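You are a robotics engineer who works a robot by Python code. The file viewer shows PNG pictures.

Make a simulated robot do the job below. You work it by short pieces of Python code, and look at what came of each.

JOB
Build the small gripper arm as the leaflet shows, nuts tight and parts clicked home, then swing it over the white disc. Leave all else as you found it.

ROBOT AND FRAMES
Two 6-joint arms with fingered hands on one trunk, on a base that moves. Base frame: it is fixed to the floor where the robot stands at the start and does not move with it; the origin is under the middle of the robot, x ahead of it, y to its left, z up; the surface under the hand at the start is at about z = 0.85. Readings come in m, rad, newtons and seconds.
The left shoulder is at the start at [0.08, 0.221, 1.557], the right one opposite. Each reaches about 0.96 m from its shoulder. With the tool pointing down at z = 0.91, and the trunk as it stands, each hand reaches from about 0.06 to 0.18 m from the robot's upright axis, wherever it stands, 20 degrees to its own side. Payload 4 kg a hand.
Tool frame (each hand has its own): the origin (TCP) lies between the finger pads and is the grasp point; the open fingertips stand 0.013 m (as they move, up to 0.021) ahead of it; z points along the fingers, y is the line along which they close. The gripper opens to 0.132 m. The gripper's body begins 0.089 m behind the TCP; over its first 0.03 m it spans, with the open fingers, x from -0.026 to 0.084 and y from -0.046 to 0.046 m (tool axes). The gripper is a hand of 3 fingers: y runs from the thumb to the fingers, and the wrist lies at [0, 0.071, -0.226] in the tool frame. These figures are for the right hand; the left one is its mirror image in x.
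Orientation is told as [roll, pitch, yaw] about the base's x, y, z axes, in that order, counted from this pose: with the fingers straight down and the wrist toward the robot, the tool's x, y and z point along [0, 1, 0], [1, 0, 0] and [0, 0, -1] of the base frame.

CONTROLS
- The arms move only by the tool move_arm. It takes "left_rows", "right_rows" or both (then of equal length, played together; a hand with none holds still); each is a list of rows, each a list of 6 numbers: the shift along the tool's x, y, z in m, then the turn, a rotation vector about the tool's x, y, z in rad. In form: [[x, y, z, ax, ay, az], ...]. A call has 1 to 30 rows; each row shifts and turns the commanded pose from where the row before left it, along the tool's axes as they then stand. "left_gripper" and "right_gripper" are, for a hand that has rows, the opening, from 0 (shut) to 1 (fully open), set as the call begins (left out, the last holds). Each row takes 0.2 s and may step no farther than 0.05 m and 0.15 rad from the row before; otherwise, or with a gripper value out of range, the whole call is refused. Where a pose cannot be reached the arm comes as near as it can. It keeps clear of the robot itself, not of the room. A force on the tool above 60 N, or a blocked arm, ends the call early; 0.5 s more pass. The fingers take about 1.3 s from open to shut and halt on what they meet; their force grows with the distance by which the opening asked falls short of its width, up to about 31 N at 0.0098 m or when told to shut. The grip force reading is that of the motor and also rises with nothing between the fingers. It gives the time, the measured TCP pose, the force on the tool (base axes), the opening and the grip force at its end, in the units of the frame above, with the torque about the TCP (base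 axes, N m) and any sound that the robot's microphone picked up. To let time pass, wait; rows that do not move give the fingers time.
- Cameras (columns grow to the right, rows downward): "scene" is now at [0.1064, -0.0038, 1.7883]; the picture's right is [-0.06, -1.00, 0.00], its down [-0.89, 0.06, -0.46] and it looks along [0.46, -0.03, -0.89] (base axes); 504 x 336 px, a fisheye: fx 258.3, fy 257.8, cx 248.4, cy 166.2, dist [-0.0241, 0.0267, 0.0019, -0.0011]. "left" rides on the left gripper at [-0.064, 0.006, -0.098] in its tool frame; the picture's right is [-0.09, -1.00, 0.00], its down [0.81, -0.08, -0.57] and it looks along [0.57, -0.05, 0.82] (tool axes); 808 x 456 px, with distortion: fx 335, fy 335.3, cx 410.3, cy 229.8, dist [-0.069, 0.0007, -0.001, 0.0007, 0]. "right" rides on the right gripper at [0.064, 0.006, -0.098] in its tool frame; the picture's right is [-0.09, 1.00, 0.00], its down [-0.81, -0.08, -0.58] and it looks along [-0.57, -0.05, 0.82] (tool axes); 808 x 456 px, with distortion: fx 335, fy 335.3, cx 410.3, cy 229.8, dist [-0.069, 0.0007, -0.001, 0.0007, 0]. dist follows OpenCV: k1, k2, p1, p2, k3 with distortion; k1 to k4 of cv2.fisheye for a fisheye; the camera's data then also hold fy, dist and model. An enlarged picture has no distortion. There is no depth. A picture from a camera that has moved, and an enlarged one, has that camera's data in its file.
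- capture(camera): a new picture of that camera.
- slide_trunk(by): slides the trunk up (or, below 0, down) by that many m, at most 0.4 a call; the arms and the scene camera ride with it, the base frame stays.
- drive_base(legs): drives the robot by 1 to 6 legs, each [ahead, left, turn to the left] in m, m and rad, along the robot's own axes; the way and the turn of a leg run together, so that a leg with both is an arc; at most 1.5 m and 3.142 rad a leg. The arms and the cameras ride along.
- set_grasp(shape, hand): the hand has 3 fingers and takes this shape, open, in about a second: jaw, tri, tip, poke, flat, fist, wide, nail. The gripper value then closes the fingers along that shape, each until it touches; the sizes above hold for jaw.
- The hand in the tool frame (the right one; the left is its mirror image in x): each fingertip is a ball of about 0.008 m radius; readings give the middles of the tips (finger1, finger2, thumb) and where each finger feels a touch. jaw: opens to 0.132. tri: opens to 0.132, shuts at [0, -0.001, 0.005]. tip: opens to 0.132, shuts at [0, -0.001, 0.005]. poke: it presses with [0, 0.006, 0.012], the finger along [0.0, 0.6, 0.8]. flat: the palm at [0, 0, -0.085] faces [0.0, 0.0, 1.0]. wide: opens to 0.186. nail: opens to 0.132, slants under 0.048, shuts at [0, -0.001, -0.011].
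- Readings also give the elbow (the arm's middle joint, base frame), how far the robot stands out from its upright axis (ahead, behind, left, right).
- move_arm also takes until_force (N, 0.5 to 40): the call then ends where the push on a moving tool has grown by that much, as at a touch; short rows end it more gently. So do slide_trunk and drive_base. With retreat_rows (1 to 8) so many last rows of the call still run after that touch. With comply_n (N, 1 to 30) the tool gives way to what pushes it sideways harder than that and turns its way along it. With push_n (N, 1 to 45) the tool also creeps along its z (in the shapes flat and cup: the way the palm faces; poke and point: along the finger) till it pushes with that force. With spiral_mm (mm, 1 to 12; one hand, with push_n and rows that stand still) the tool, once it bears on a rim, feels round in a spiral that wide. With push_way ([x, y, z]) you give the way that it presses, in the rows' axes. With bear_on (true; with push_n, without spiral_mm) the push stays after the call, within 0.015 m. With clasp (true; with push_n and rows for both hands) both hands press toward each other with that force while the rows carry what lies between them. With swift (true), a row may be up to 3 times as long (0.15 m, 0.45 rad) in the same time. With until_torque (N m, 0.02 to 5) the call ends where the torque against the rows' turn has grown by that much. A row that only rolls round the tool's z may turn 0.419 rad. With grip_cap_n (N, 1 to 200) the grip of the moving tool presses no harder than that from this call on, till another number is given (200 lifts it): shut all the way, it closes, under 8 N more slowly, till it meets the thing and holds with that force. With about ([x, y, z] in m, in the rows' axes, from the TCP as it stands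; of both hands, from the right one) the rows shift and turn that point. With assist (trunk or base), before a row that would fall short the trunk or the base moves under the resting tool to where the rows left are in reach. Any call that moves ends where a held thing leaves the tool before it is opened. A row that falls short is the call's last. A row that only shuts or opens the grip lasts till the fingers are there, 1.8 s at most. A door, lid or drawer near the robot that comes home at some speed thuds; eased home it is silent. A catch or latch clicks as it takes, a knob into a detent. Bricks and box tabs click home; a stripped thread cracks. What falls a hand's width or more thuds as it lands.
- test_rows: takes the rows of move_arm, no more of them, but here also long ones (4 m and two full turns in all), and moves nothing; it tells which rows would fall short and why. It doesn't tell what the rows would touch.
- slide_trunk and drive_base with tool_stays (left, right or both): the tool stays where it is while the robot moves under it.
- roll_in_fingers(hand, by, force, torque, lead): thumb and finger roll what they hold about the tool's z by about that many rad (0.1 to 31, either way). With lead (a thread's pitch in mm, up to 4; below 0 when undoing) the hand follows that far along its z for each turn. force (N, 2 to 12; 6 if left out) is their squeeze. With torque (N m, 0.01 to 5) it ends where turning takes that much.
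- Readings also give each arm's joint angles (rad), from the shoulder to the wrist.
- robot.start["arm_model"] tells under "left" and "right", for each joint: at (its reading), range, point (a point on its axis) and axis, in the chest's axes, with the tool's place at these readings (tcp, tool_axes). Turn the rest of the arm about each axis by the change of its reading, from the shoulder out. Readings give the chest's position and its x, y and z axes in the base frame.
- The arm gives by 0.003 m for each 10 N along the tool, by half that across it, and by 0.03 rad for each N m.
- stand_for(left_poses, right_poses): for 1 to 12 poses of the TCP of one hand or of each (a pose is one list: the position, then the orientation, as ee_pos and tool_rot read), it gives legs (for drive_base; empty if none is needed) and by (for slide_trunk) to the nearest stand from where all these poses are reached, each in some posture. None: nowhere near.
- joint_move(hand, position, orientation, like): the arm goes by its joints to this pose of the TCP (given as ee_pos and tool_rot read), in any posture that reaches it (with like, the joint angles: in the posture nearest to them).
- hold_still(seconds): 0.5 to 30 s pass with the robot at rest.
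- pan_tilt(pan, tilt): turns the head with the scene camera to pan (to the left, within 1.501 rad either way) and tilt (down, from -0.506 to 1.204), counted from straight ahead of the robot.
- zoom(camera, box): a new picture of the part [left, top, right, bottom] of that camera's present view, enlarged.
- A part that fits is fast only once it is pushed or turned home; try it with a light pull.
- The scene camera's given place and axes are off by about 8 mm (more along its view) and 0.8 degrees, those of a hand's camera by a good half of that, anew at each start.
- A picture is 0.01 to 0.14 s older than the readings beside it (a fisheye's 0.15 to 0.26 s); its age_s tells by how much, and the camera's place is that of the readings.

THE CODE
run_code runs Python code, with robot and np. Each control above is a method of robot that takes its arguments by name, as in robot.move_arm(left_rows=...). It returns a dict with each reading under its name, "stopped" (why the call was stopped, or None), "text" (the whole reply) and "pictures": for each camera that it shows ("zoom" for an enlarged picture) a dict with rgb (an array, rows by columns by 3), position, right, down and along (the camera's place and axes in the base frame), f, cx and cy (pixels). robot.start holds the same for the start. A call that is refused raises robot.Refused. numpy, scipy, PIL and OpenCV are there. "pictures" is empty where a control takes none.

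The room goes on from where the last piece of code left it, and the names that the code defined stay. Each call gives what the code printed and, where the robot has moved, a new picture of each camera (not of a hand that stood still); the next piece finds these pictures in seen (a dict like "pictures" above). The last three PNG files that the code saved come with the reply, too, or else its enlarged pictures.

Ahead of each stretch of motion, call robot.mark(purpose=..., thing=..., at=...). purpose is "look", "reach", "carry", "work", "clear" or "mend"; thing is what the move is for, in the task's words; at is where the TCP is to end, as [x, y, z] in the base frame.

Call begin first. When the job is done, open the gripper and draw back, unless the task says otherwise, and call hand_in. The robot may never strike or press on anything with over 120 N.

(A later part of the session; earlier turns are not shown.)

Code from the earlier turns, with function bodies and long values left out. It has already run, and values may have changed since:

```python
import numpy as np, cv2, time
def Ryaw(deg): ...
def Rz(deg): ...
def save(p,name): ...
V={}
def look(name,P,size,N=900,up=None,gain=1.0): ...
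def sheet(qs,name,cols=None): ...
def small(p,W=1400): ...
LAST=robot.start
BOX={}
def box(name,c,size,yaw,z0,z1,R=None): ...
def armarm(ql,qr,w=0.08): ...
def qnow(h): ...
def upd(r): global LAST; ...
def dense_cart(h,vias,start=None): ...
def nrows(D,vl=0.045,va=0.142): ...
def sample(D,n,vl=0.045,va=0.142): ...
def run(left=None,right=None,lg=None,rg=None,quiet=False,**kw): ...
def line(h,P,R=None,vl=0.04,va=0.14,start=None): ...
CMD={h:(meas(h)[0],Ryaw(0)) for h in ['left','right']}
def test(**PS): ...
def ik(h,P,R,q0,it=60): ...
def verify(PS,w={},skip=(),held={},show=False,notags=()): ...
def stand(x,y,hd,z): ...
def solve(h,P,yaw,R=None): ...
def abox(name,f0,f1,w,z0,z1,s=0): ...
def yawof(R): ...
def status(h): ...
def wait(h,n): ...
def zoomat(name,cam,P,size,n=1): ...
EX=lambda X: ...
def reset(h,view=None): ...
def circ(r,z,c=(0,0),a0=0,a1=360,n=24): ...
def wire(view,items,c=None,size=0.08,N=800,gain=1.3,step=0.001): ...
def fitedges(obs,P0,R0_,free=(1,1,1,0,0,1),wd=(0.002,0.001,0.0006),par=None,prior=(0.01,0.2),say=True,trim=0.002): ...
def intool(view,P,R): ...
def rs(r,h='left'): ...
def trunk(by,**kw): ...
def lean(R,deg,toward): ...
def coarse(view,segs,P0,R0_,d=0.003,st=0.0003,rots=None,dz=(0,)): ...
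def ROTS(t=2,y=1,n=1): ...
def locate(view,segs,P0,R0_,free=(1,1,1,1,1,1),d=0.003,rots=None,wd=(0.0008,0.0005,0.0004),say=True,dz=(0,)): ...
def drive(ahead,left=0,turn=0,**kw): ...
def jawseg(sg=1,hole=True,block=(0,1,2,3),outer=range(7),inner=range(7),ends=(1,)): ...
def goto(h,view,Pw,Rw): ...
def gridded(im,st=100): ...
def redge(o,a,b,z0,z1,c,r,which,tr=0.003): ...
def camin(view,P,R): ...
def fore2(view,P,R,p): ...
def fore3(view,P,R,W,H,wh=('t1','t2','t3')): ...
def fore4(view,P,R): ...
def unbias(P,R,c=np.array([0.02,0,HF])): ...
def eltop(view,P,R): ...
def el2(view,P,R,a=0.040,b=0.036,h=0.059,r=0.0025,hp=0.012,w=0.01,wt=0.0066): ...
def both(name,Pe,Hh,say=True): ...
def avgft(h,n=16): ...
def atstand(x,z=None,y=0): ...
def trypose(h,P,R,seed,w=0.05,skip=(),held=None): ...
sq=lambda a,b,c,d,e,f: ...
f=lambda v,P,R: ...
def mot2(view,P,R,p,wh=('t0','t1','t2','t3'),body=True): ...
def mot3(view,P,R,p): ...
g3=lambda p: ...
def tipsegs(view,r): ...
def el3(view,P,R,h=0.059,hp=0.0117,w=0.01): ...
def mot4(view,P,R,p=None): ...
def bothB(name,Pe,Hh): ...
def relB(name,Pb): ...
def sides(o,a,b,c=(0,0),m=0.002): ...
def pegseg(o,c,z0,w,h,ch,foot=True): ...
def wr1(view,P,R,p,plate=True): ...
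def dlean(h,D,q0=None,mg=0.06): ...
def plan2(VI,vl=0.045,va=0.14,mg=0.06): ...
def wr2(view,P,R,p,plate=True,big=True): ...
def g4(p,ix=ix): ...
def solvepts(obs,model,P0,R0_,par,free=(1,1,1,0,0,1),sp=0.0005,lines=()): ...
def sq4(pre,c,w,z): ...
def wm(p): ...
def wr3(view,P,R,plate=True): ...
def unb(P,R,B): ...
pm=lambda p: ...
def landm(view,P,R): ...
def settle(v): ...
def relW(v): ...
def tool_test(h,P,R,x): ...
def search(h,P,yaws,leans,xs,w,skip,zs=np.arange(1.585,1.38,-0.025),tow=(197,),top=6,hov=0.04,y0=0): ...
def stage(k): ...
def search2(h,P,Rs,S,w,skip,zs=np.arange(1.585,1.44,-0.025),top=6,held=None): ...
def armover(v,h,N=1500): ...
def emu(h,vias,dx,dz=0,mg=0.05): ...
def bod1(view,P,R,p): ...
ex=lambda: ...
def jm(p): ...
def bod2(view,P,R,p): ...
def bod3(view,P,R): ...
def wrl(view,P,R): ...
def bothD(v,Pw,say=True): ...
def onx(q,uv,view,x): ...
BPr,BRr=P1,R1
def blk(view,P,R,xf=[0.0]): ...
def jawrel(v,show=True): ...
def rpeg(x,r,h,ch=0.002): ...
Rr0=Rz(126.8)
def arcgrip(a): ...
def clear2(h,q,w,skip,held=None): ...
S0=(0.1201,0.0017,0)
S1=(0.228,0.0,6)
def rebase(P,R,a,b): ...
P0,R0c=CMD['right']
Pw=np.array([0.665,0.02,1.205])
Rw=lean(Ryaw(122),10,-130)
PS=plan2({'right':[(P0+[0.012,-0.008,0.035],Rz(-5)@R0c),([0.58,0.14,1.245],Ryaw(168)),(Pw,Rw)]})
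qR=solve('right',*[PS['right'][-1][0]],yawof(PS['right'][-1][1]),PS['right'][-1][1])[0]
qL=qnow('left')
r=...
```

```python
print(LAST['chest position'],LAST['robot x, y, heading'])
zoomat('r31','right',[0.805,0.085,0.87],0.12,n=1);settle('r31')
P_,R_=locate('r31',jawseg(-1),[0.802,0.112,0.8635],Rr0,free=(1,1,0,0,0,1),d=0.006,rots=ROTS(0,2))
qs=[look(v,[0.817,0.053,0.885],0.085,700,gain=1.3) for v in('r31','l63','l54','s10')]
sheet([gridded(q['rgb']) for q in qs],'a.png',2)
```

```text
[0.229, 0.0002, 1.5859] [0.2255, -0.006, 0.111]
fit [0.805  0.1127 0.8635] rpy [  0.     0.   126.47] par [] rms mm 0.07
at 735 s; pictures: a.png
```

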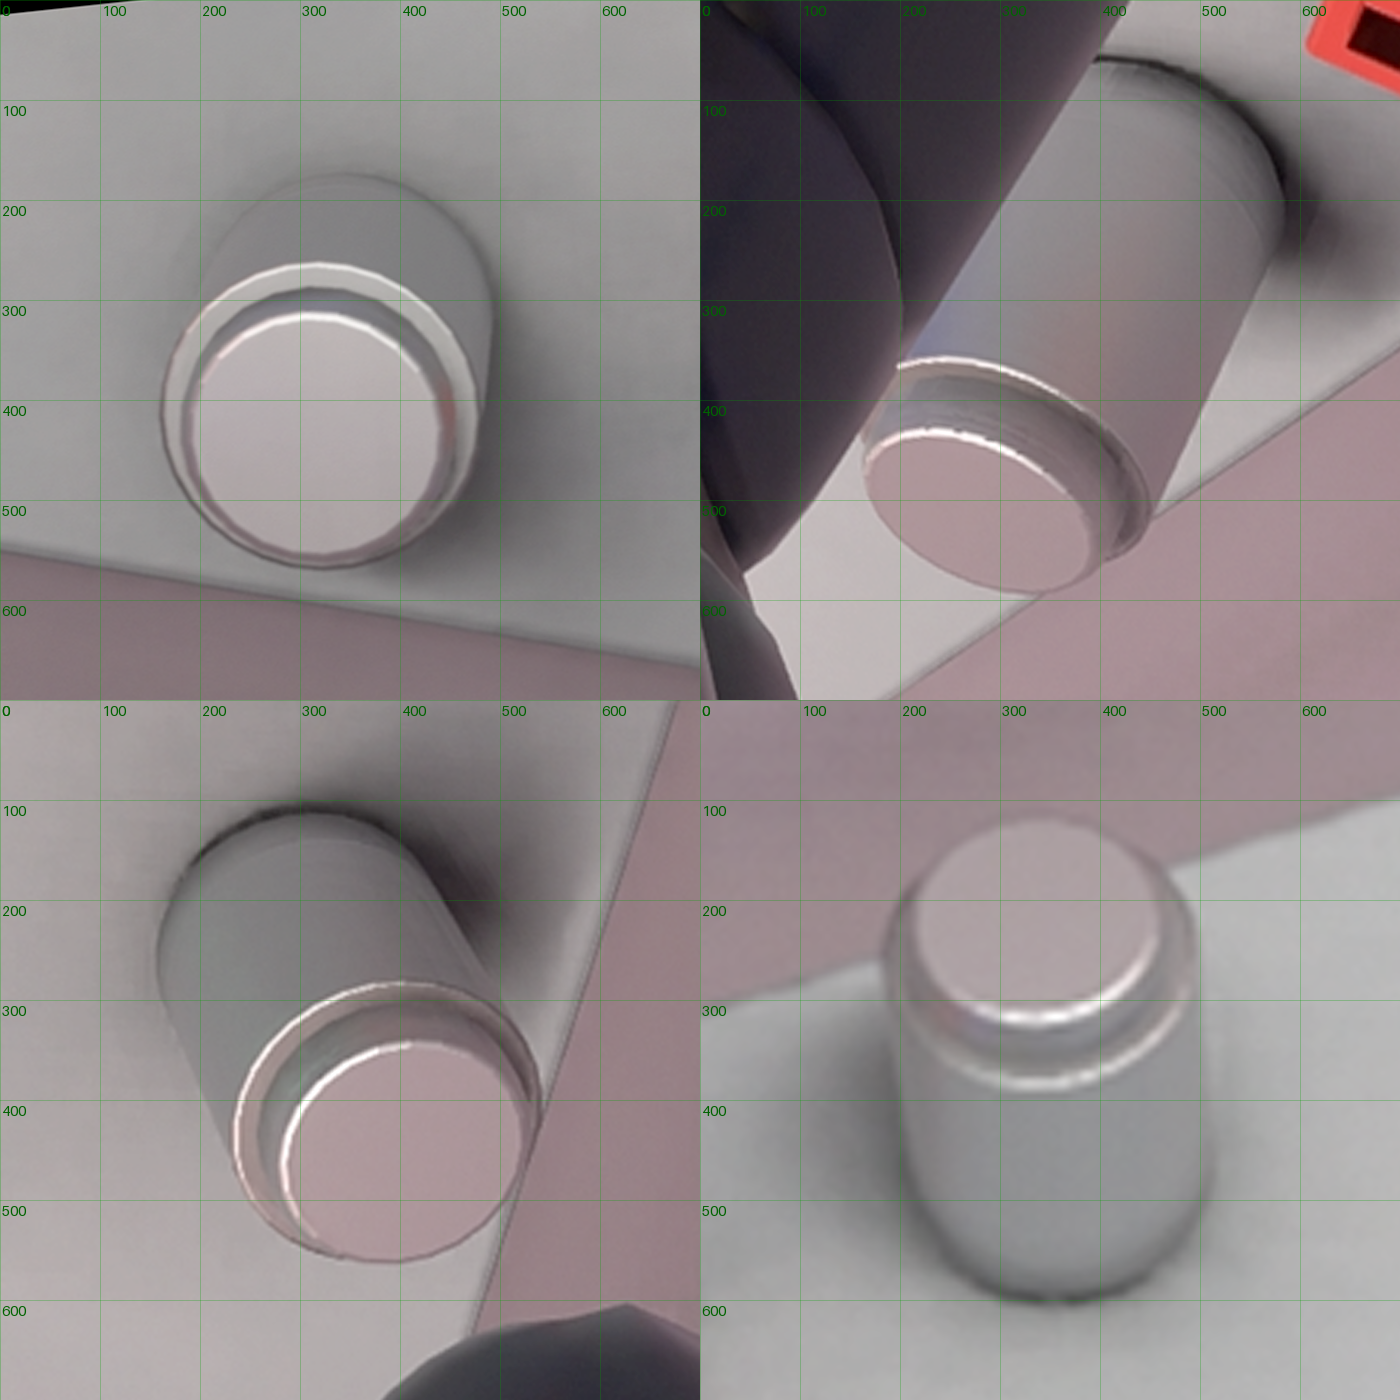

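```python
def canseg(view,P,R,p,bottom=True):
    Rb,H1,Rn,H2=p;o=camin(view,P,R);a=np.degrees(np.arctan2(o[1],o[0]));d=np.hypot(o[0],o[1]);b=np.degrees(np.arccos(min(1,Rb/d)))
    S=circ(Rn-0.001,H2,a0=a+100,a1=a+260,n=12)+circ(Rn-0.0013,H2-0.0002,a0=a-70,a1=a+70,n=10)+circ(Rn,H1,a0=a-60,a1=a+60,n=8)+circ(Rb-0.0003,H1-0.0003,a0=a-110,a1=a+110,n=16)
    if bottom:S+=circ(Rb-0.0003,0.0007,a0=a-70,a1=a+70,n=12)
    for s in(1,-1):
        t=np.radians(a+s*b);S.append(((Rb*np.cos(t),Rb*np.sin(t),0.003),(Rb*np.cos(t),Rb*np.sin(t),H1-0.003)))
    return S
pc=np.array([0.018,0.049,0.0155,0.057]);C0=np.array([0.818,0.053,0.8475]);I3=np.eye(3)
ims=[]
for v in('r31','l63','l54'):
    P_,_=coarse(v,canseg(v,C0,I3,pc),C0,I3,d=0.005)
    P_,_,p_=fitedges([(v,lambda p,v=v,P_=P_:canseg(v,P_,I3,p))],P_,I3,free=(1,1,0,0,0,0),par=pc,wd=(0.002,0.001,0.0006,0.0005))
    ims.append(wire(v,[(canseg(v,P_,I3,p_),P_,I3)],size=0.085,N=600))
sheet(ims,'a.png')
```

```text
fit [0.8222 0.0526 0.8475] rpy [0. 0. 0.] par [18.98 50.71 15.81 57.74] rms mm 0.05
fit [0.8224 0.0496 0.8475] rpy [0. 0. 0.] par [17.36 50.99 17.36 59.24] rms mm 0.08
fit [0.8205 0.0507 0.8475] rpy [0. 0. 0.] par [19.16 49.64 16.09 57.36] rms mm 0.05
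at 735 s; pictures: a.png
```

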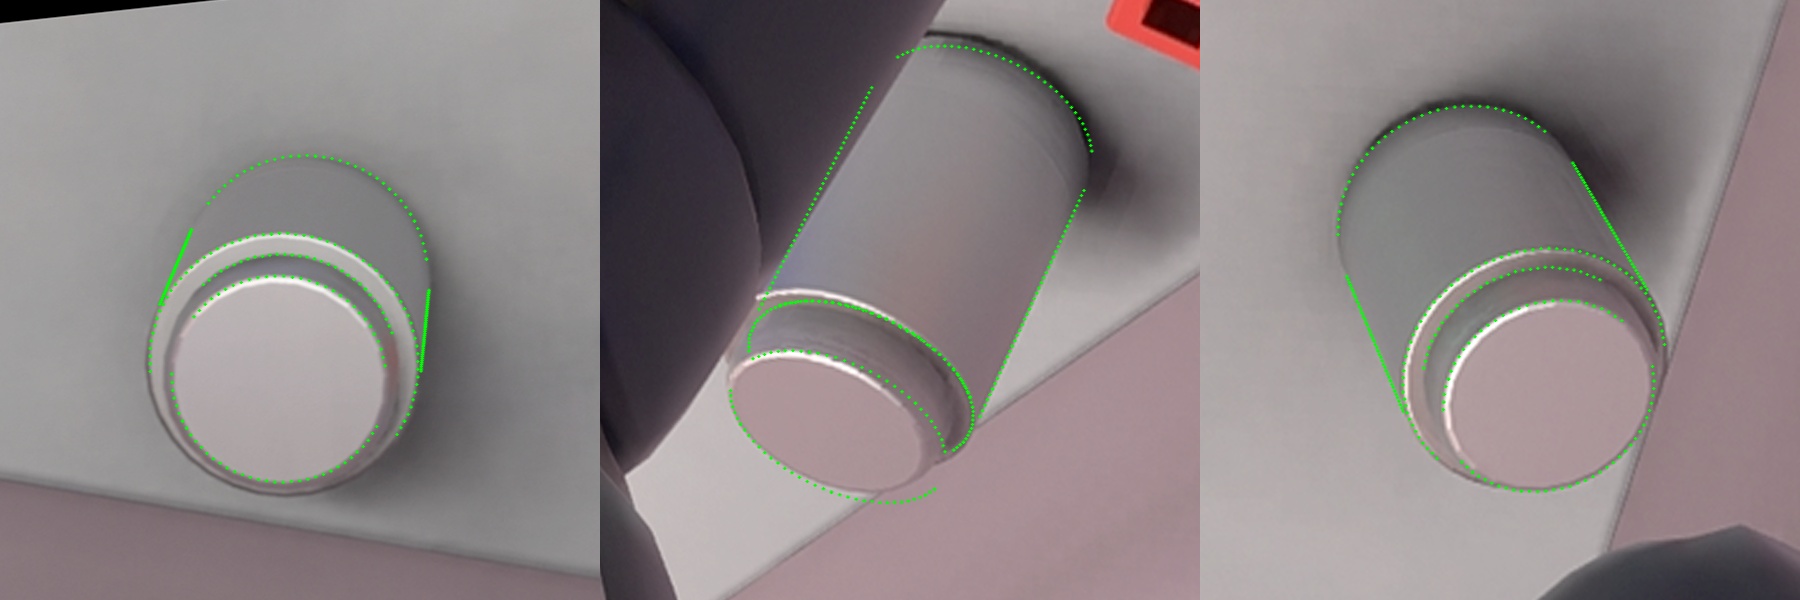

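```python
pc=np.array([0.019,0.050,0.016,0.058]);CN=np.array([0.8212,0.052,0.851]);box('can',CN[:2],(0.038,0.038),0,0.85,0.909)
def cangrip(R,zg=0.038):return CN+[0,0,zg]-R@[0,0.001,0.005]
res=[]
for y in(95,105,115,125):
    for l in(8,11,14):
        for t in(-150,-130,-110,-90):
            R=lean(Ryaw(y),l,t);P=cangrip(R);o=[]
            for dz in(0,0.02,0.04,0.07):
                q,m=solve('right',P+[0,0,dz],y,R);o.append((round(float(q[3]),2),clear2('right',q,0.06,('table','red','can'))))
            if o[0][0]>0.45:res.append((min(min(c.values(),default=0.06) for _,c in o),y,l,t,o))
res.sort(key=lambda t:-t[0])
for o in res[:10]:print(o)
```

```text
(0.029, 95, 8, -150, [(0.62, {'wall': 0.043, 'model': 0.029}), (0.47, {'wall': 0.031, 'model': 0.05}), (0.67, {'wall': 0.031, 'model': 0.04}), (0.85, {'wall': 0.031, 'model': 0.038})])
(0.028, 95, 14, -110, [(0.51, {'wall': 0.034, 'model': 0.038}), (0.69, {'wall': 0.034, 'model': 0.03}), (0.82, {'wall': 0.034, 'model': 0.028}), (0.97, {'wall': 0.034, 'model': 0.032})])
(0.028, 105, 14, -90, [(0.47, {'wall': 0.028, 'model': 0.046}), (0.67, {'wall': 0.028, 'model': 0.036}), (0.8, {'wall': 0.028, 'model': 0.034}), (0.95, {'wall': 0.028, 'model': 0.036})])
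(0.026, 115, 11, -90, [(0.53, {'wall': 0.031, 'model': 0.034}), (0.7, {'wall': 0.031, 'model': 0.027}), (0.83, {'wall': 0.031, 'model': 0.026}), (0.98, {'wall': 0.031, 'model': 0.03})])
(0.025, 105, 11, -110, [(0.51, {'wall': 0.039, 'model': 0.034}), (0.69, {'wall': 0.039, 'model': 0.026}), (0.82, {'wall': 0.039, 'model': 0.025}), (0.97, {'wall': 0.039, 'model': 0.028})])
(0.023, 115, 14, -90, [(0.61, {'wall': 0.033, 'model': 0.026}), (0.76, {'wall': 0.033, 'model': 0.023}), (0.88, {'wall': 0.033, 'model': 0.023}), (1.02, {'wall': 0.033, 'model': 0.028})])
(0.022, 115, 8, -110, [(0.51, {'wall': 0.035, 'model': 0.031}), (0.7, {'wall': 0.035, 'model': 0.023}), (0.82, {'wall': 0.035, 'model': 0.022}), (0.97, {'wall': 0.035, 'model': 0.026})])
(0.021, 105, 8, -90, [(0.63, {'wall': 0.027, 'model': 0.04}), (0.49, {'wall': 0.021, 'model': 0.055}), (0.67, {'wall': 0.021, 'model': 0.045}), (0.85, {'wall': 0.021, 'model': 0.044})])
(0.019, 95, 8, -110, [(0.61, {'wall': 0.031, 'model': 0.037}), (0.43, {'wall': 0.019}), (0.64, {'wall': 0.019, 'model': 0.049}), (0.83, {'wall': 0.019, 'model': 0.046})])
(0.019, 125, 8, -90, [(0.58, {'wall': 0.029, 'model': 0.025}), (0.74, {'wall': 0.029, 'model': 0.019}), (0.86, {'wall': 0.029, 'model': 0.02}), (1.0, {'wall': 0.029, 'model': 0.024})])
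at 735 s; pictures: none, as the robot has not moved
```

```python
RRc=lean(Ryaw(105),12,-105);Pg_=cangrip(RRc)
PS=plan2({'right':[([0.805,0.06,1.09],lean(Ryaw(115),12,-115)),(Pg_+[0,0,0.045],RRc)]})
verify(PS,w={'right':0.062},skip=('table',),show=True)
test(right=PS['right']+line('right',Pg_,start=PS['right'][-1]))
```

```text
0 [0.7703 0.0758 1.1991] [-10.  -3. 127.] [-0.58  0.42  1.77 -0.7  -1.94 -1.81] True 0.06 (0.0672, 'm_el', 'elbow')
1 [0.7799 0.0716 1.1757] [-10.  -4. 125.] [-0.56  0.41  1.71 -0.67 -1.91 -1.74] True 0.1 (0.0672, 'm_el', 'elbow')
2 [0.7933 0.0657 1.138 ] [-10.  -6. 120.] [-0.52  0.4   1.6  -0.63 -1.86 -1.63] True 0.15 (0.0636, 'wall', 'palm')
3 [0.8037 0.0607 1.097 ] [ -9.  -7. 116.] [-0.5   0.4   1.49 -0.6  -1.79 -1.52] True 0.22 (0.055, 'wall', 'palm')
4 [0.8106 0.0569 1.0551] [ -9.  -9. 113.] [-0.48  0.4   1.36 -0.57 -1.72 -1.42] True 0.29 (0.0465, 'm_elq', 'fore')
5 [0.8164 0.0536 1.013 ] [ -8.  -9. 110.] [-0.46  0.42  1.21 -0.55 -1.64 -1.32] True 0.37 (0.0358, 'm_elq', 'fore')
6 [0.8201 0.0513 0.9728] [ -7. -10. 107.] [-0.45  0.46  1.04 -0.53 -1.55 -1.24] True 0.46 (0.028, 'm_elq', 'fore')
7 [0.8211 0.0503 0.9472] [ -6. -10. 106.] [-0.45  0.49  0.91 -0.52 -1.48 -1.18] True 0.53 (0.0243, 'can', 'tip')
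8 [0.8212 0.05   0.9387] [ -6. -10. 106.] [-0.44  0.51  0.86 -0.52 -1.45 -1.16] True 0.55 (0.018, 'can', 'tip')
right 9 rows; joint margin 0.06, largest joint step 0.17 bad [] clearance (0.018, 'can', 'tip', 8) end q [-0.44  0.51  0.86 -0.52 -1.45 -1.16]
arm to arm 0.2397 [(np.float64(0.0426), np.float64(0.0805))]
every row is in reach

every row is in reach
at 735 s; pictures: scene
```

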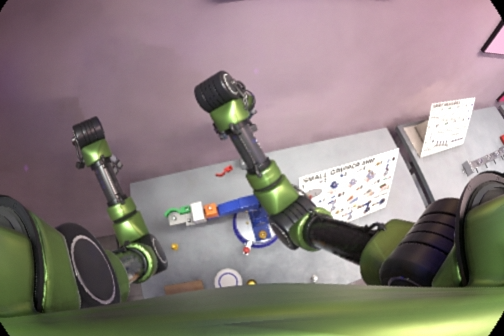

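```python
PS=plan2({'right':[([0.805,0.06,1.09],lean(Ryaw(115),12,-115)),(Pg_+[0,0,0.045],RRc)]},vl=0.035)
r=run(right=PS['right']+[PS['right'][-1]])
zoomat('r32','right',CN+[0,0,0.035],0.09,n=2);settle('r32')
v='r32';P_,_=coarse(v,canseg(v,C0,I3,pc),np.r_[CN[:2],0.8485],I3,d=0.004)
P_,_,p_=fitedges([(v,canseg(v,P_,I3,pc))],P_,I3,free=(1,1,1,0,0,0),wd=(0.002,0.001,0.0006,0.0005))
save(wire(v,[(canseg(v,P_,I3,pc),P_,I3)],size=0.11,N=800)['rgb'],'a.png');status('right');print(clear2('right',qnow('right'),0.06,('table',)))
```

```text
t=738.0 stopped: None {"right joints allow a turn about the tool's z of": [1.047, -1.571]}
  right [0.8213 0.0506 0.9397] [ -5.96 -10.31 105.6 ] err mm [0.1 0.6 1. ] F [-0.7, 0.2, 0.2] M [0.04, -0.02, 0.02] w 0.0612 grip 0.0 q [-0.45  0.48  0.91 -0.52 -1.48 -1.17] chest z 1.5856
fit [0.8212 0.0523 0.8514] rpy [0. 0. 0.] par [] rms mm 0.04
right cam tcp [0.8221 0.0525 0.9382] [ -5.94 -10.32 105.63] | read [0.8213 0.0506 0.9397] [ -5.96 -10.31 105.6 ] | cmd [0.8212 0.05   0.9387] [ -6.07 -10.37 105.55] | cam-cmd [ 0.9  2.4 -0.5] read-cmd [0.1 0.6 1. ]
{'can': 0.02, 'wall': 0.042, 'model': 0.022}
at 738 s; pictures: scene, right, a.png
```

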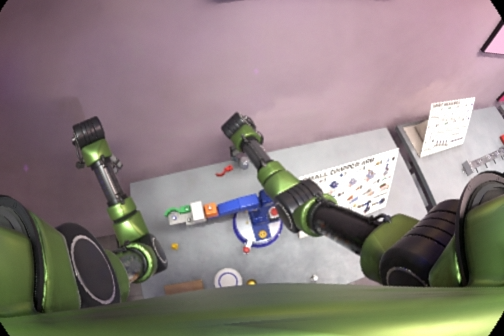

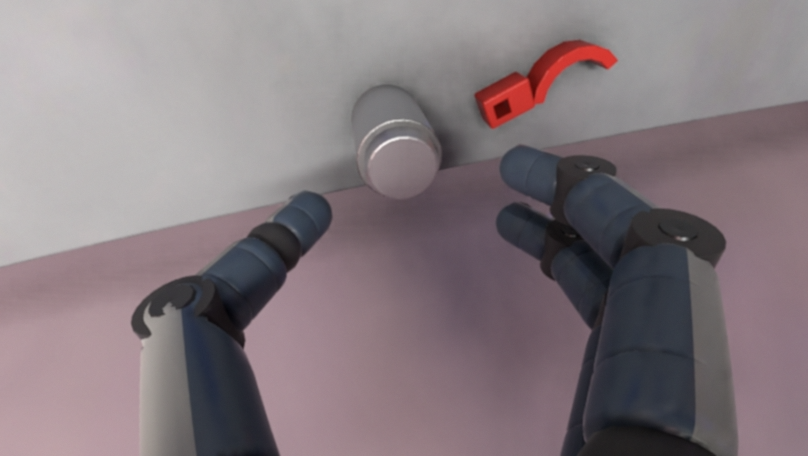

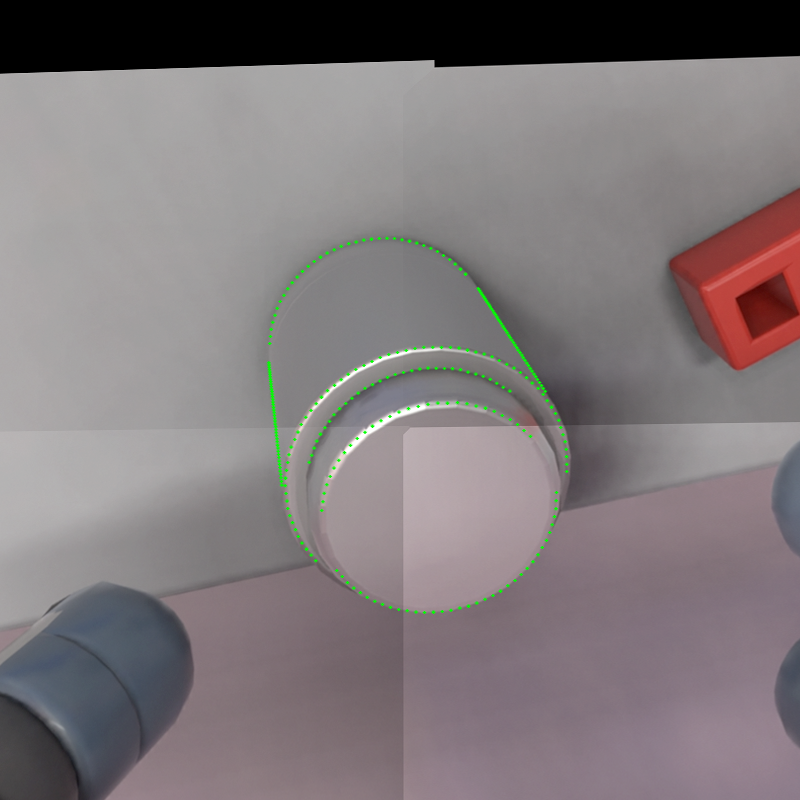

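```python
CN=P_.copy();Pc,Rc=goto('right','r32',cangrip(RRc,0.037),RRc)
ps=line('right',Pc,Rc,vl=0.014);test(right=ps)
r=run(right=ps+[ps[-1]],until_force=5)
zoomat('r33','right',CN+[0,0,0.035],0.09,n=1);settle('r33')
v='r33';P_,_,p_=fitedges([(v,canseg(v,CN,I3,pc))],CN,I3,free=(1,1,1,0,0,0),wd=(0.002,0.001,0.0006,0.0005))
print('grip point in tool',intool(v,P_+[0,0,0.037],I3)[0],clear2('right',qnow('right'),0.06,('table','can')))
save(wire(v,[(canseg(v,P_,I3,pc),P_,I3)],size=0.11,N=800)['rgb'],'a.png')
```

```text
every row is in reach

t=740.4 stopped: None {"right joints allow a turn about the tool's z of": [0.175, -1.571]}
  right [0.8222 0.048  0.8929] [ -5.96 -10.31 105.6 ] err mm [ 1.5 -0.9  0. ] F [0.2, 0.6, 0.4] M [0.04, 0.01, 0.03] w 0.0612 grip 0.1 q [-0.45  0.57  0.62 -0.55 -1.3  -1.07] chest z 1.5856
fit [0.8215 0.0518 0.8516] rpy [0. 0. 0.] par [] rms mm 0.05
grip point in tool [0.0006 0.0014 0.0042] {'red': 0.024, 'wall': 0.042, 'model': 0.023}
at 740 s; pictures: scene, right, a.png
```

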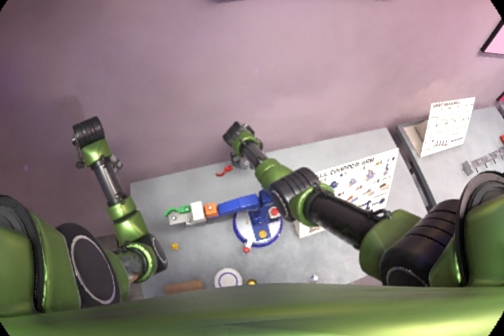

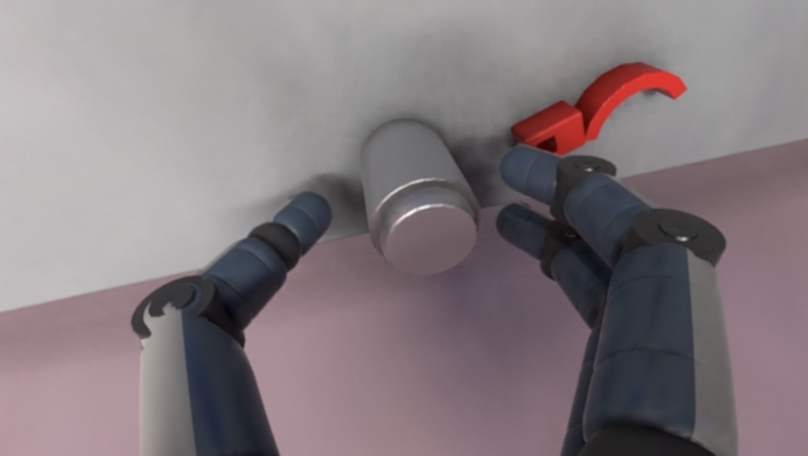

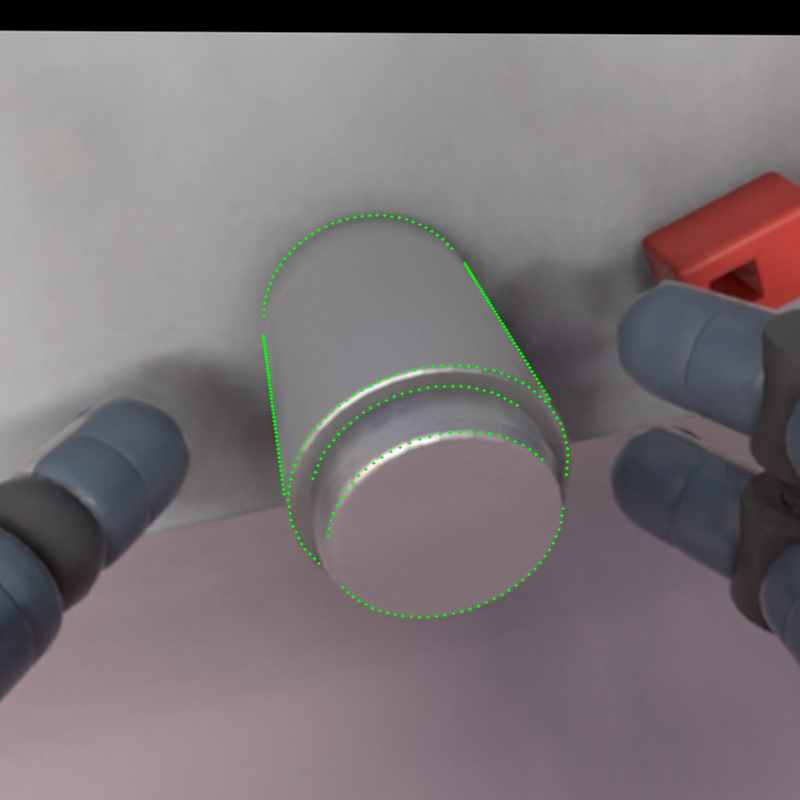

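```python
CN=P_.copy()
r=run(right=wait('right',1),rg=0.0);rs(r,'right');print(r['right_fingertips'])
zoomat('r34','right',CN+[0,0,0.035],0.09,n=1);settle('r34')
v='r34';P_,R_,p_=fitedges([(v,canseg(v,CN,I3,pc))],CN,I3,free=(1,1,1,1,1,0),wd=(0.002,0.001,0.0006,0.0005))
HC=intool(v,P_,R_);print(HC[0])
save(wire(v,[(canseg(v,P_,R_,pc),P_,R_)],size=0.11,N=800)['rgb'],'a.png')
# red jaw from the close views of this hand
for v in('r32',):
    print(locate(v,jawseg(-1),[0.803,0.112,0.867],Rr0,free=(1,1,0,0,0,1),d=0.003,rots=ROTS(0,1))[0])
```

```text
t=742.3 stopped: None {'left_mean force': [-0.18, 0.0, -0.01], 'right_mean force': [-0.21, -0.05, 0.03], 'right_touch': [[0.0091, 0.0202, 0.0038], [-0.0091, 0.0202, 0.0045], [0.0013, -0.0154, 0.0037]], "right joints allow a turn about the tool's z of": [0.175, -1.571]}
  right [0.8222 0.048  0.8928] [ -5.96 -10.31 105.6 ] err mm [ 1.5 -0.9 -0.1] F [-0.1, -0.2, 0.0] M [0.0, 0.0, 0.02] w 0.0319 grip 30.6 q [-0.45  0.57  0.62 -0.55 -1.3  -1.06] chest z 1.5856
t 742.3 z [0.8222, 0.048, 0.8928] F [-0.1, -0.2, 0.0] mean [-0.21, -0.05, 0.03] M [0.0, 0.0, 0.02] heard None 
[[0.0121, 0.0239, 0.0051], [-0.0121, 0.0244, 0.0051], [0.0004, -0.0223, 0.003]]
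fit [0.8211 0.0527 0.8529] rpy [-0.06 -0.51  0.  ] par [] rms mm 0.08
[ 0.0043 -0.004   0.0392]
fit [0.8036 0.1115 0.867 ] rpy [  0.    0.  126.6] par [] rms mm 0.10
[0.8036 0.1115 0.867 ]
at 742 s; pictures: scene, right, a.png
```

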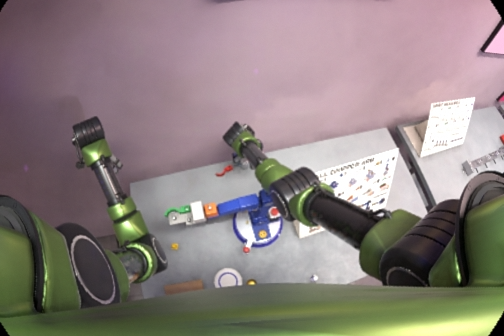

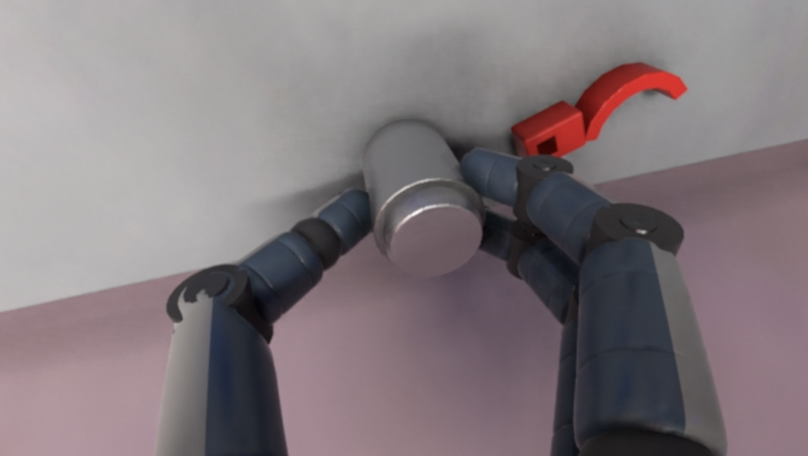

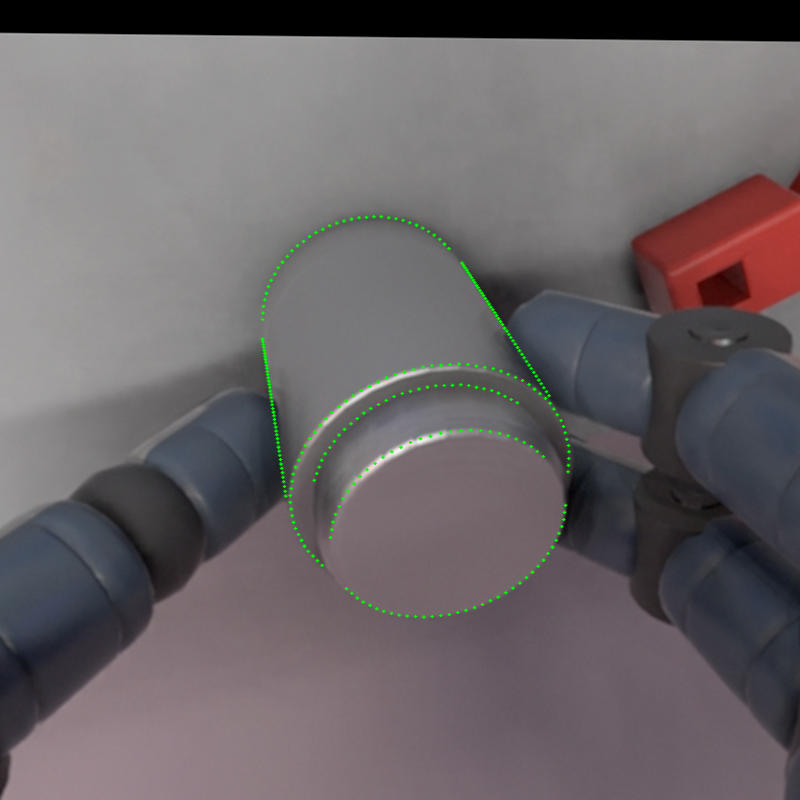

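```python
BOX.pop('can',None)
hcan=[(HC[0]+HC[1]@[0,0,z],0.02) for z in(0.018,0.04)]
Pr0=np.array([0.803,0.1117,0.867]);Rr0=Rz(126.7)
def redgrip(R,a=97,dz=0.0045):
    t=np.radians(a);return Pr0+Rr0@[0.042+0.0226*np.cos(t),-0.0155+0.0226*np.sin(t),-dz]-R@[0,-0.0005,0.0045]
res=[]
for a in(90,95,100):
    for l in(9,11,13,15):
        for t in(-53,-40,-25,-10):
            R=lean(Ryaw(126.7+a),l,t);P=redgrip(R,a);o=[]
            for dz in(0,0.02,0.04,0.07):
                q,ok,m=ik('left',P+[0,0,dz],R,np.array([-0.4,0.45,0,0.8,-0.7,-1.1,-1.8]));o.append((round(float(q[3]),2),clear2('left',q,0.03,('table','red'))))
                if not ok:o[0]=(0,{})
            if o[0][0]>0.42:res.append((min(min(c.values(),default=0.06) for _,c in o),a,l,t,o))
res.sort(key=lambda t:-t[0])
for o in res[:14]:print(o)
```

```text
(0.021, 100, 13, -10, [(0.5, {'wall': 0.021, 'model': 0.038}), (0.7, {'wall': 0.021, 'model': 0.026}), (0.83, {'wall': 0.021, 'model': 0.021}), (0.99, {'wall': 0.021, 'model': 0.021})])
(0.019, 95, 15, -25, [(0.44, {'wall': 0.023, 'model': 0.042}), (0.66, {'wall': 0.023, 'model': 0.026}), (0.81, {'wall': 0.023, 'model': 0.02}), (0.97, {'wall': 0.023, 'model': 0.019})])
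(0.018, 95, 15, -10, [(0.49, {'wall': 0.018, 'model': 0.04}), (0.69, {'wall': 0.018, 'model': 0.027}), (0.83, {'wall': 0.018, 'model': 0.022}), (0.98, {'wall': 0.018, 'model': 0.022})])
(0.018, 100, 13, -25, [(0.45, {'wall': 0.025, 'model': 0.04}), (0.67, {'wall': 0.025, 'model': 0.025}), (0.81, {'wall': 0.025, 'model': 0.019}), (0.97, {'wall': 0.025, 'model': 0.018})])
(0.015, 90, 15, -10, [(0.59, {'wall': 0.019, 'model': 0.026}), (0.75, {'wall': 0.019, 'model': 0.017}), (0.88, {'wall': 0.019, 'model': 0.015}), (1.03, {'wall': 0.019, 'model': 0.017})])
(0.014, 90, 15, -25, [(0.55, {'wall': 0.023, 'model': 0.028}), (0.73, {'wall': 0.023, 'model': 0.017}), (0.86, {'wall': 0.023, 'model': 0.014}), (1.01, {'wall': 0.023, 'model': 0.014})])
(0.014, 95, 13, -10, [(0.6, {'wall': 0.022, 'model': 0.024}), (0.76, {'wall': 0.022, 'model': 0.016}), (0.88, {'wall': 0.022, 'model': 0.014}), (1.03, {'wall': 0.022, 'model': 0.016})])
(0.013, 95, 15, -40, [(0.44, {'wall': 0.029, 'model': 0.036}), (0.66, {'wall': 0.029, 'model': 0.02}), (0.81, {'wall': 0.029, 'model': 0.014}), (0.97, {'wall': 0.029, 'model': 0.013})])
(0.013, 100, 11, -10, [(0.6, {'wall': 0.024, 'model': 0.023}), (0.76, {'wall': 0.024, 'model': 0.015}), (0.89, {'wall': 0.024, 'model': 0.013}), (1.03, {'wall': 0.024, 'model': 0.014})])
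(0.012, 95, 13, -25, [(0.56, {'wall': 0.026, 'model': 0.025}), (0.74, {'wall': 0.026, 'model': 0.015}), (0.87, {'wall': 0.026, 'model': 0.012}), (1.02, {'wall': 0.026, 'model': 0.013})])
(0.012, 100, 13, -40, [(0.44, {'wall': 0.03, 'model': 0.035}), (0.67, {'wall': 0.03, 'model': 0.019}), (0.81, {'wall': 0.03, 'model': 0.013}), (0.97, {'wall': 0.03, 'model': 0.012})])
(0.01, 100, 11, -25, [(0.57, {'wall': 0.028, 'model': 0.023}), (0.74, {'wall': 0.028, 'model': 0.014}), (0.87, {'wall': 0.028, 'model': 0.01}), (1.02, {'wall': 0.028, 'model': 0.011})])
(0.008, 90, 13, -10, [(0.67, {'wall': 0.022, 'model': 0.013}), (0.81, {'wall': 0.022, 'model': 0.008}), (0.93, {'wall': 0.022, 'model': 0.008}), (1.07, {'wall': 0.022, 'model': 0.012})])
(0.007, 90, 15, -40, [(0.55, {'wall': 0.029, 'model': 0.021}), (0.73, {'wall': 0.03, 'model': 0.01}), (0.86, {'wall': 0.029, 'model': 0.007}), (1.02, {'wall': 0.029, 'model': 0.008})])
at 742 s; pictures: none, as the robot has not moved
```

```python
aR=98;RLr=lean(Ryaw(126.7+aR),13.5,-18);PLr=redgrip(RLr,aR,0.006)
P0,R0c=CMD['right'];PL0,RL0=CMD['left']
Rwait=Rz(50)@RRc
VI={'right':[(P0+[0,0,0.06],R0c),(P0+[-0.015,-0.03,0.2],Rz(12)@R0c),([0.765,-0.11,1.26],Rwait)],
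    'left':[([0.70,0.42,1.13],lean(Ryaw(242),4,-18)),([0.762,0.24,1.06],lean(Ryaw(234),11,-18)),(PLr+[0,0,0.03],RLr)]}
D={h:dlean(h,dense_cart(h,v)) for h,v in VI.items()}
nR=nrows(D['right'],0.04,0.14);nL=nrows(D['left'],0.036,0.14);print(nR,nL)
PS={'right':sample(D['right'],nR,0.04,0.14),'left':wait('left',3)+sample(D['left'],nL,0.036,0.14)}
n=max(map(len,PS.values()))
for h in PS:PS[h]+=[PS[h][-1]]*(n-len(PS[h]))
verify(PS,w={'left':0.024},skip=('table',),held={'right':hcan},show=True)
test(left=PS['left']+line('left',PLr,start=PS['left'][-1]))
```

```text
14 17
0 [0.8207 0.0489 0.9003] [ -6. -10. 105.] [-0.44  0.57  0.64 -0.54 -1.31 -1.07] True 0.6 (0.0258, 'm_elq', 'fore')
1 [0.8207 0.0489 0.9226] [ -6. -10. 105.] [-0.44  0.52  0.79 -0.53 -1.41 -1.13] True 0.6 (0.0225, 'm_elq', 'fore')
2 [0.8207 0.0488 0.9579] [ -6. -10. 106.] [-0.44  0.48  0.97 -0.52 -1.52 -1.2 ] True 0.48 (0.0261, 'm_elq', 'fore')
3 [0.8188 0.0453 0.9947] [ -6. -10. 107.] [-0.44  0.44  1.14 -0.52 -1.62 -1.29] True 0.39 (0.0333, 'm_elq', 'fore')
4 [0.8148 0.0378 1.0309] [ -6. -10. 110.] [-0.43  0.41  1.3  -0.53 -1.7  -1.41] True 0.31 (0.0426, 'm_elq', 'fore')
5 [0.8098 0.0277 1.0662] [ -6. -10. 114.] [-0.41  0.38  1.44 -0.53 -1.75 -1.54] True 0.25 (0.0524, 'wall', 'palm')
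6 [0.8044 0.0159 1.101 ] [ -6. -10. 119.] [-0.4   0.36  1.57 -0.53 -1.8  -1.68] True 0.2 (0.0592, 'wall', 'palm')
7 [0.7986 0.0006 1.1343] [ -6. -10. 124.] [-0.37  0.35  1.68 -0.52 -1.84 -1.83] True 0.17 (0.0671, 'wall', 'palm')
8 [ 0.7922 -0.0185  1.1655] [ -6. -10. 130.] [-0.33  0.35  1.79 -0.5  -1.87 -1.99] True 0.13 (0.0764, 'wall', 'palm')
9 [ 0.7853 -0.0407  1.1944] [ -6. -10. 136.] [-0.29  0.34  1.9  -0.46 -1.9  -2.16] True 0.11 (0.0784, 'm_motB', 'elbow')
10 [ 0.7779 -0.0654  1.2211] [ -6. -10. 143.] [-0.23  0.34  1.99 -0.4  -1.93 -2.33] True 0.08 (0.0795, 'm_motB', 'elbow')
11 [ 0.7708 -0.09    1.2437] [ -7. -10. 150.] [-0.17  0.34  2.07 -0.33 -1.95 -2.49] True 0.06 (0.0819, 'm_motB', 'elbow')
12 [ 0.7664 -0.105   1.2561] [ -7.  -8. 154.] [-0.14  0.34  2.13 -0.29 -1.95 -2.57] True 0.06 (0.085, 'm_motB', 'elbow')
13 [ 0.765 -0.11   1.26 ] [ -7.  -8. 156.] [-0.13  0.34  2.14 -0.27 -1.95 -2.6 ] True 0.06 (0.0861, 'm_motB', 'elbow')
14 [ 0.765 -0.11   1.26 ] [ -7.  -8. 156.] [-0.13  0.34  2.14 -0.27 -1.95 -2.6 ] True 0.06 (0.0861, 'm_motB', 'elbow')
15 [ 0.765 -0.11   1.26 ] [ -7.  -8. 156.] [-0.13  0.34  2.14 -0.27 -1.95 -2.6 ] True 0.06 (0.0861, 'm_motB', 'elbow')
16 [ 0.765 -0.11   1.26 ] [ -7.  -8. 156.] [-0.13  0.34  2.14 -0.27 -1.95 -2.6 ] True 0.06 (0.0861, 'm_motB', 'elbow')
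17 [ 0.765 -0.11   1.26 ] [ -7.  -8. 156.] [-0.13  0.34  2.14 -0.27 -1.95 -2.6 ] True 0.06 (0.0861, 'm_motB', 'elbow')
18 [ 0.765 -0.11   1.26 ] [ -7.  -8. 156.] [-0.13  0.34  2.14 -0.27 -1.95 -2.6 ] True 0.06 (0.0861, 'm_motB', 'elbow')
19 [ 0.765 -0.11   1.26 ] [ -7.  -8. 156.] [-0.13  0.34  2.14 -0.27 -1.95 -2.6 ] True 0.06 (0.0861, 'm_motB', 'elbow')
right 20 rows; joint margin 0.06, largest joint step 0.18 bad [] clearance (0.0225, 'm_elq', 'fore', 1) end q [-0.13  0.34  2.14 -0.27 -1.95 -2.6 ]
0 [0.6552 0.4973 1.1422] [  -0.   -1. -116.] [ 0.44  0.15  1.98 -0.36 -1.53 -2.66] True 0.34 (0.0532, 'wall', 'palm')
1 [0.6552 0.4973 1.1422] [  -0.   -1. -116.] [ 0.44  0.15  1.98 -0.36 -1.53 -2.66] True 0.34 (0.0532, 'wall', 'palm')
2 [0.6552 0.4973 1.1422] [  -0.   -1. -116.] [ 0.44  0.15  1.98 -0.36 -1.53 -2.66] True 0.34 (0.0532, 'wall', 'palm')
3 [0.6589 0.4917 1.1417] [  -1.   -1. -116.] [ 0.42  0.15  1.97 -0.37 -1.54 -2.65] True 0.35 (0.0509, 'wall', 'palm')
4 [0.6698 0.4746 1.1397] [  -2.   -1. -116.] [ 0.36  0.15  1.96 -0.41 -1.55 -2.62] True 0.38 (0.0443, 'wall', 'palm')
5 [0.6862 0.4472 1.1354] [  -3.   -1. -117.] [ 0.28  0.16  1.93 -0.46 -1.57 -2.57] True 0.43 (0.0348, 'wall', 'palm')
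6 [0.7012 0.4174 1.1294] [  -4.   -1. -118.] [ 0.19  0.17  1.9  -0.51 -1.59 -2.52] True 0.42 (0.0274, 'wall', 'palm')
7 [0.7142 0.3869 1.1222] [  -5.   -1. -119.] [ 0.11  0.19  1.86 -0.55 -1.6  -2.47] True 0.4 (0.0218, 'wall', 'palm')
8 [0.7264 0.3564 1.1135] [  -7.   -1. -120.] [ 0.03  0.2   1.81 -0.58 -1.62 -2.43] True 0.39 (0.0169, 'wall', 'palm')
9 [0.7376 0.3261 1.1033] [  -8.   -2. -121.] [-0.04  0.22  1.75 -0.6  -1.63 -2.38] True 0.38 (0.0129, 'wall', 'palm')
10 [0.7477 0.296  1.0913] [  -9.   -2. -123.] [-0.11  0.25  1.69 -0.62 -1.63 -2.33] True 0.38 (0.0099, 'wall', 'palm')
11 [0.7562 0.2665 1.0769] [ -10.   -3. -124.] [-0.17  0.27  1.61 -0.63 -1.63 -2.29] True 0.38 (0.0084, 'wall', 'palm')
12 [0.7622 0.2385 1.0588] [ -11.   -3. -126.] [-0.23  0.29  1.53 -0.63 -1.61 -2.24] True 0.4 (0.0093, 'wall', 'palm')
13 [0.7663 0.2138 1.036 ] [ -11.   -4. -127.] [-0.28  0.3   1.44 -0.63 -1.57 -2.19] True 0.44 (0.0115, 'wall', 'palm')
14 [0.7695 0.1928 1.0096] [ -11.   -4. -129.] [-0.32  0.32  1.34 -0.63 -1.51 -2.13] True 0.49 (0.0136, 'wall', 'palm')
15 [0.772  0.1748 0.9809] [ -12.   -5. -131.] [-0.35  0.35  1.22 -0.63 -1.45 -2.08] True 0.56 (0.0158, 'wall', 'palm')
16 [0.7737 0.1594 0.9508] [ -12.   -5. -132.] [-0.37  0.38  1.08 -0.63 -1.37 -2.02] True 0.64 (0.018, 'm_body', 'fore')
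17 [0.7747 0.147  0.9211] [ -12.   -6. -133.] [-0.4   0.43  0.92 -0.64 -1.28 -1.95] True 0.73 (0.0176, 'm_body', 'fore')
18 [0.7749 0.1402 0.9019] [ -12.   -6. -134.] [-0.41  0.47  0.8  -0.66 -1.21 -1.91] True 0.76 (0.0199, 'red', 'tip')
19 [0.7749 0.1381 0.8954] [ -12.   -6. -135.] [-0.41  0.48  0.75 -0.66 -1.19 -1.89] True 0.72 (0.0134, 'red', 'tip')
left 20 rows; joint margin 0.34, largest joint step 0.16 bad [] clearance (0.0084, 'wall', 'palm', 11) end q [-0.41  0.48  0.75 -0.66 -1.19 -1.89]
arm to arm 0.1338 [(np.float64(0.0371), np.float64(0.1231)), (np.float64(0.0339), np.float64(0.0329))]
every row is in reach
left hand would fall short: row 16, 17, 18, 19, 20, 21 (row 16: the arm would meet the other arm; short by 0.007 m and 0.0 rad; the last pose is in reach with the trunk moved by -0.3 m; with assist the robot looks for a place from which the rows are in reach)
at 742 s; pictures: scene
```

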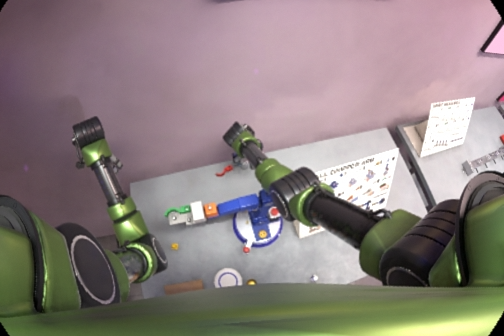

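```python
VI['left']=[([0.685,0.41,1.135],lean(Ryaw(242),3,-18)),([0.75,0.215,1.07],lean(Ryaw(236),10,-18)),(PLr+[0,0,0.03],RLr)]
D={h:dlean(h,dense_cart(h,v)) for h,v in VI.items()}
nL=nrows(D['left'],0.036,0.14)
PS={'right':sample(D['right'],nR,0.04,0.14),'left':wait('left',3)+sample(D['left'],nL,0.036,0.14)+[D['left'][-1]]}
n=max(map(len,PS.values()))
for h in PS:PS[h]+=[PS[h][-1]]*(n-len(PS[h]))
verify(PS,w={'left':0.024},skip=('table','red'),held={'right':hcan})
q=qnow('left')
for P,R in PS['left']:
    q=ik('left',P,R,q)[0];print(clear2('left',q,0.024,('table','red')),end=' ')
ex_=line('left',PLr,start=PS['left'][-1]);test(left=PS['left']+ex_,right=PS['right']+[PS['right'][-1]]*len(ex_))
```

```text
right 21 rows; joint margin 0.06, largest joint step 0.18 bad [] clearance (0.0225, 'm_elq', 'fore', 1) end q [-0.13  0.34  2.14 -0.27 -1.95 -2.6 ]
left 21 rows; joint margin 0.31, largest joint step 0.17 bad [] clearance (0.0172, 'm_wrq', 'fore', 17) end q [-0.41  0.48  0.75 -0.66 -1.19 -1.89]
arm to arm 0.1203 [(np.float64(0.0371), np.float64(0.1231)), (np.float64(0.0349), np.float64(0.0369))]
every row is in reach
{'wall': 0.053} {'wall': 0.053} {'wall': 0.053} {'wall': 0.053} {'wall': 0.051} {'wall': 0.049} {'wall': 0.047, 'model': 0.059} {'wall': 0.044, 'model': 0.056} {'wall': 0.041, 'model': 0.051} {'wall': 0.038, 'model': 0.047} {'wall': 0.035, 'model': 0.043} {'wall': 0.032, 'model': 0.035} {'wall': 0.03, 'model': 0.031} {'wall': 0.028, 'model': 0.028} {'wall': 0.026, 'model': 0.028} {'wall': 0.025, 'model': 0.022} {'wall': 0.024, 'model': 0.017} {'wall': 0.023, 'model': 0.017} {'wall': 0.022, 'model': 0.02} {'wall': 0.022, 'model': 0.022} {'wall': 0.022, 'model': 0.022} every row is in reach
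at 742 s; pictures: scene
```

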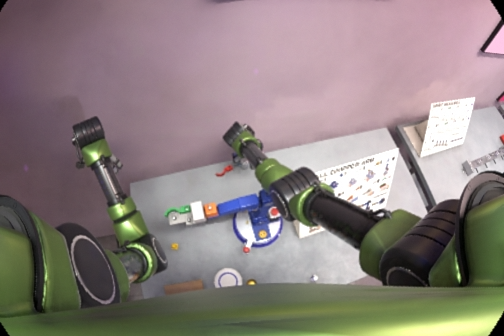

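```python
robot.mark(purpose='reach',thing='red jaw (the grey can is lifted aside meanwhile)',at=[float(x) for x in PLr])
r=run(left=PS['left'],right=PS['right'],lg=0.023/0.132)
print(r.get('heard'),clear2('left',qnow('left'),0.024,('table','red')))
zoomat('l64','left',Pr0+Rr0@[0.03,0,0],0.09,n=2);settle('l64')
Pj,Rj=locate('l64',jawseg(-1),Pr0,Rr0,free=(1,1,1,0,0,1),d=0.004,rots=ROTS(0,1))
save(wire('l64',[(jawseg(-1),Pj,Rj)],size=0.12,N=900)['rgb'],'a.png');status('left')
```

```text
t=747.1 stopped: stopped in row 18 (left hand): the arm was blocked (forearm on something outside); the commanded pose is now the measured one {'right_touch': [[0.0088, 0.0201, 0.0035], [-0.0092, 0.0199, 0.0033], [0.0003, -0.0158, 0.0044]], "left joints allow a turn about the tool's z of": [0.873, -1.047], "right joints allow a turn about the tool's z of": [0.175, -0.524], 'the left forearm leant on something, up to 63 N': '', 'hardest press of base, trunk or arm so far': '60 N', 'stops so far': 1, 'stopped in row 18 (left hand)': 'the arm was blocked (forearm on something outside); the commanded pose is now the measured one'}
  left [0.7814 0.1588 1.0024] [ -10.83   -4.41 -129.49] err mm [  6.5  20.7 107. ] F [0.4, 0.0, -0.4] M [0.0, 0.05, -0.01] w 0.0237 grip 0.0 q [-0.37  0.35  1.28 -0.63 -1.51 -2.07] chest z 1.5858
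  right [ 0.7692 -0.1147  1.2601] [ -7.39  -8.08 155.79] err mm [ 4.2 -4.7  0.1] F [0.0, -0.5, 0.0] M [-0.02, 0.05, 0.0] w 0.0318 grip 31.6 q [-0.12  0.34  2.16 -0.26 -1.96 -2.61] chest z 1.5858
None {'wall': 0.017, 'model': 0.024}
fit [0.8026 0.112  0.8642] rpy [  0.     0.   126.46] par [] rms mm 0.11
left cam tcp [0.7802 0.1605 1.0018] [ -10.91   -4.42 -129.5 ] | read [0.7814 0.1588 1.0024] [ -10.83   -4.41 -129.49] | cmd [0.7749 0.1381 0.8954] [ -12.04   -6.15 -134.65] | cam-cmd [  5.3  22.4 106.4] read-cmd [  6.5  20.7 107. ]
at 747 s; hardest press of base, trunk or arm so far: 60 N; pictures: scene, right, left, a.png
```

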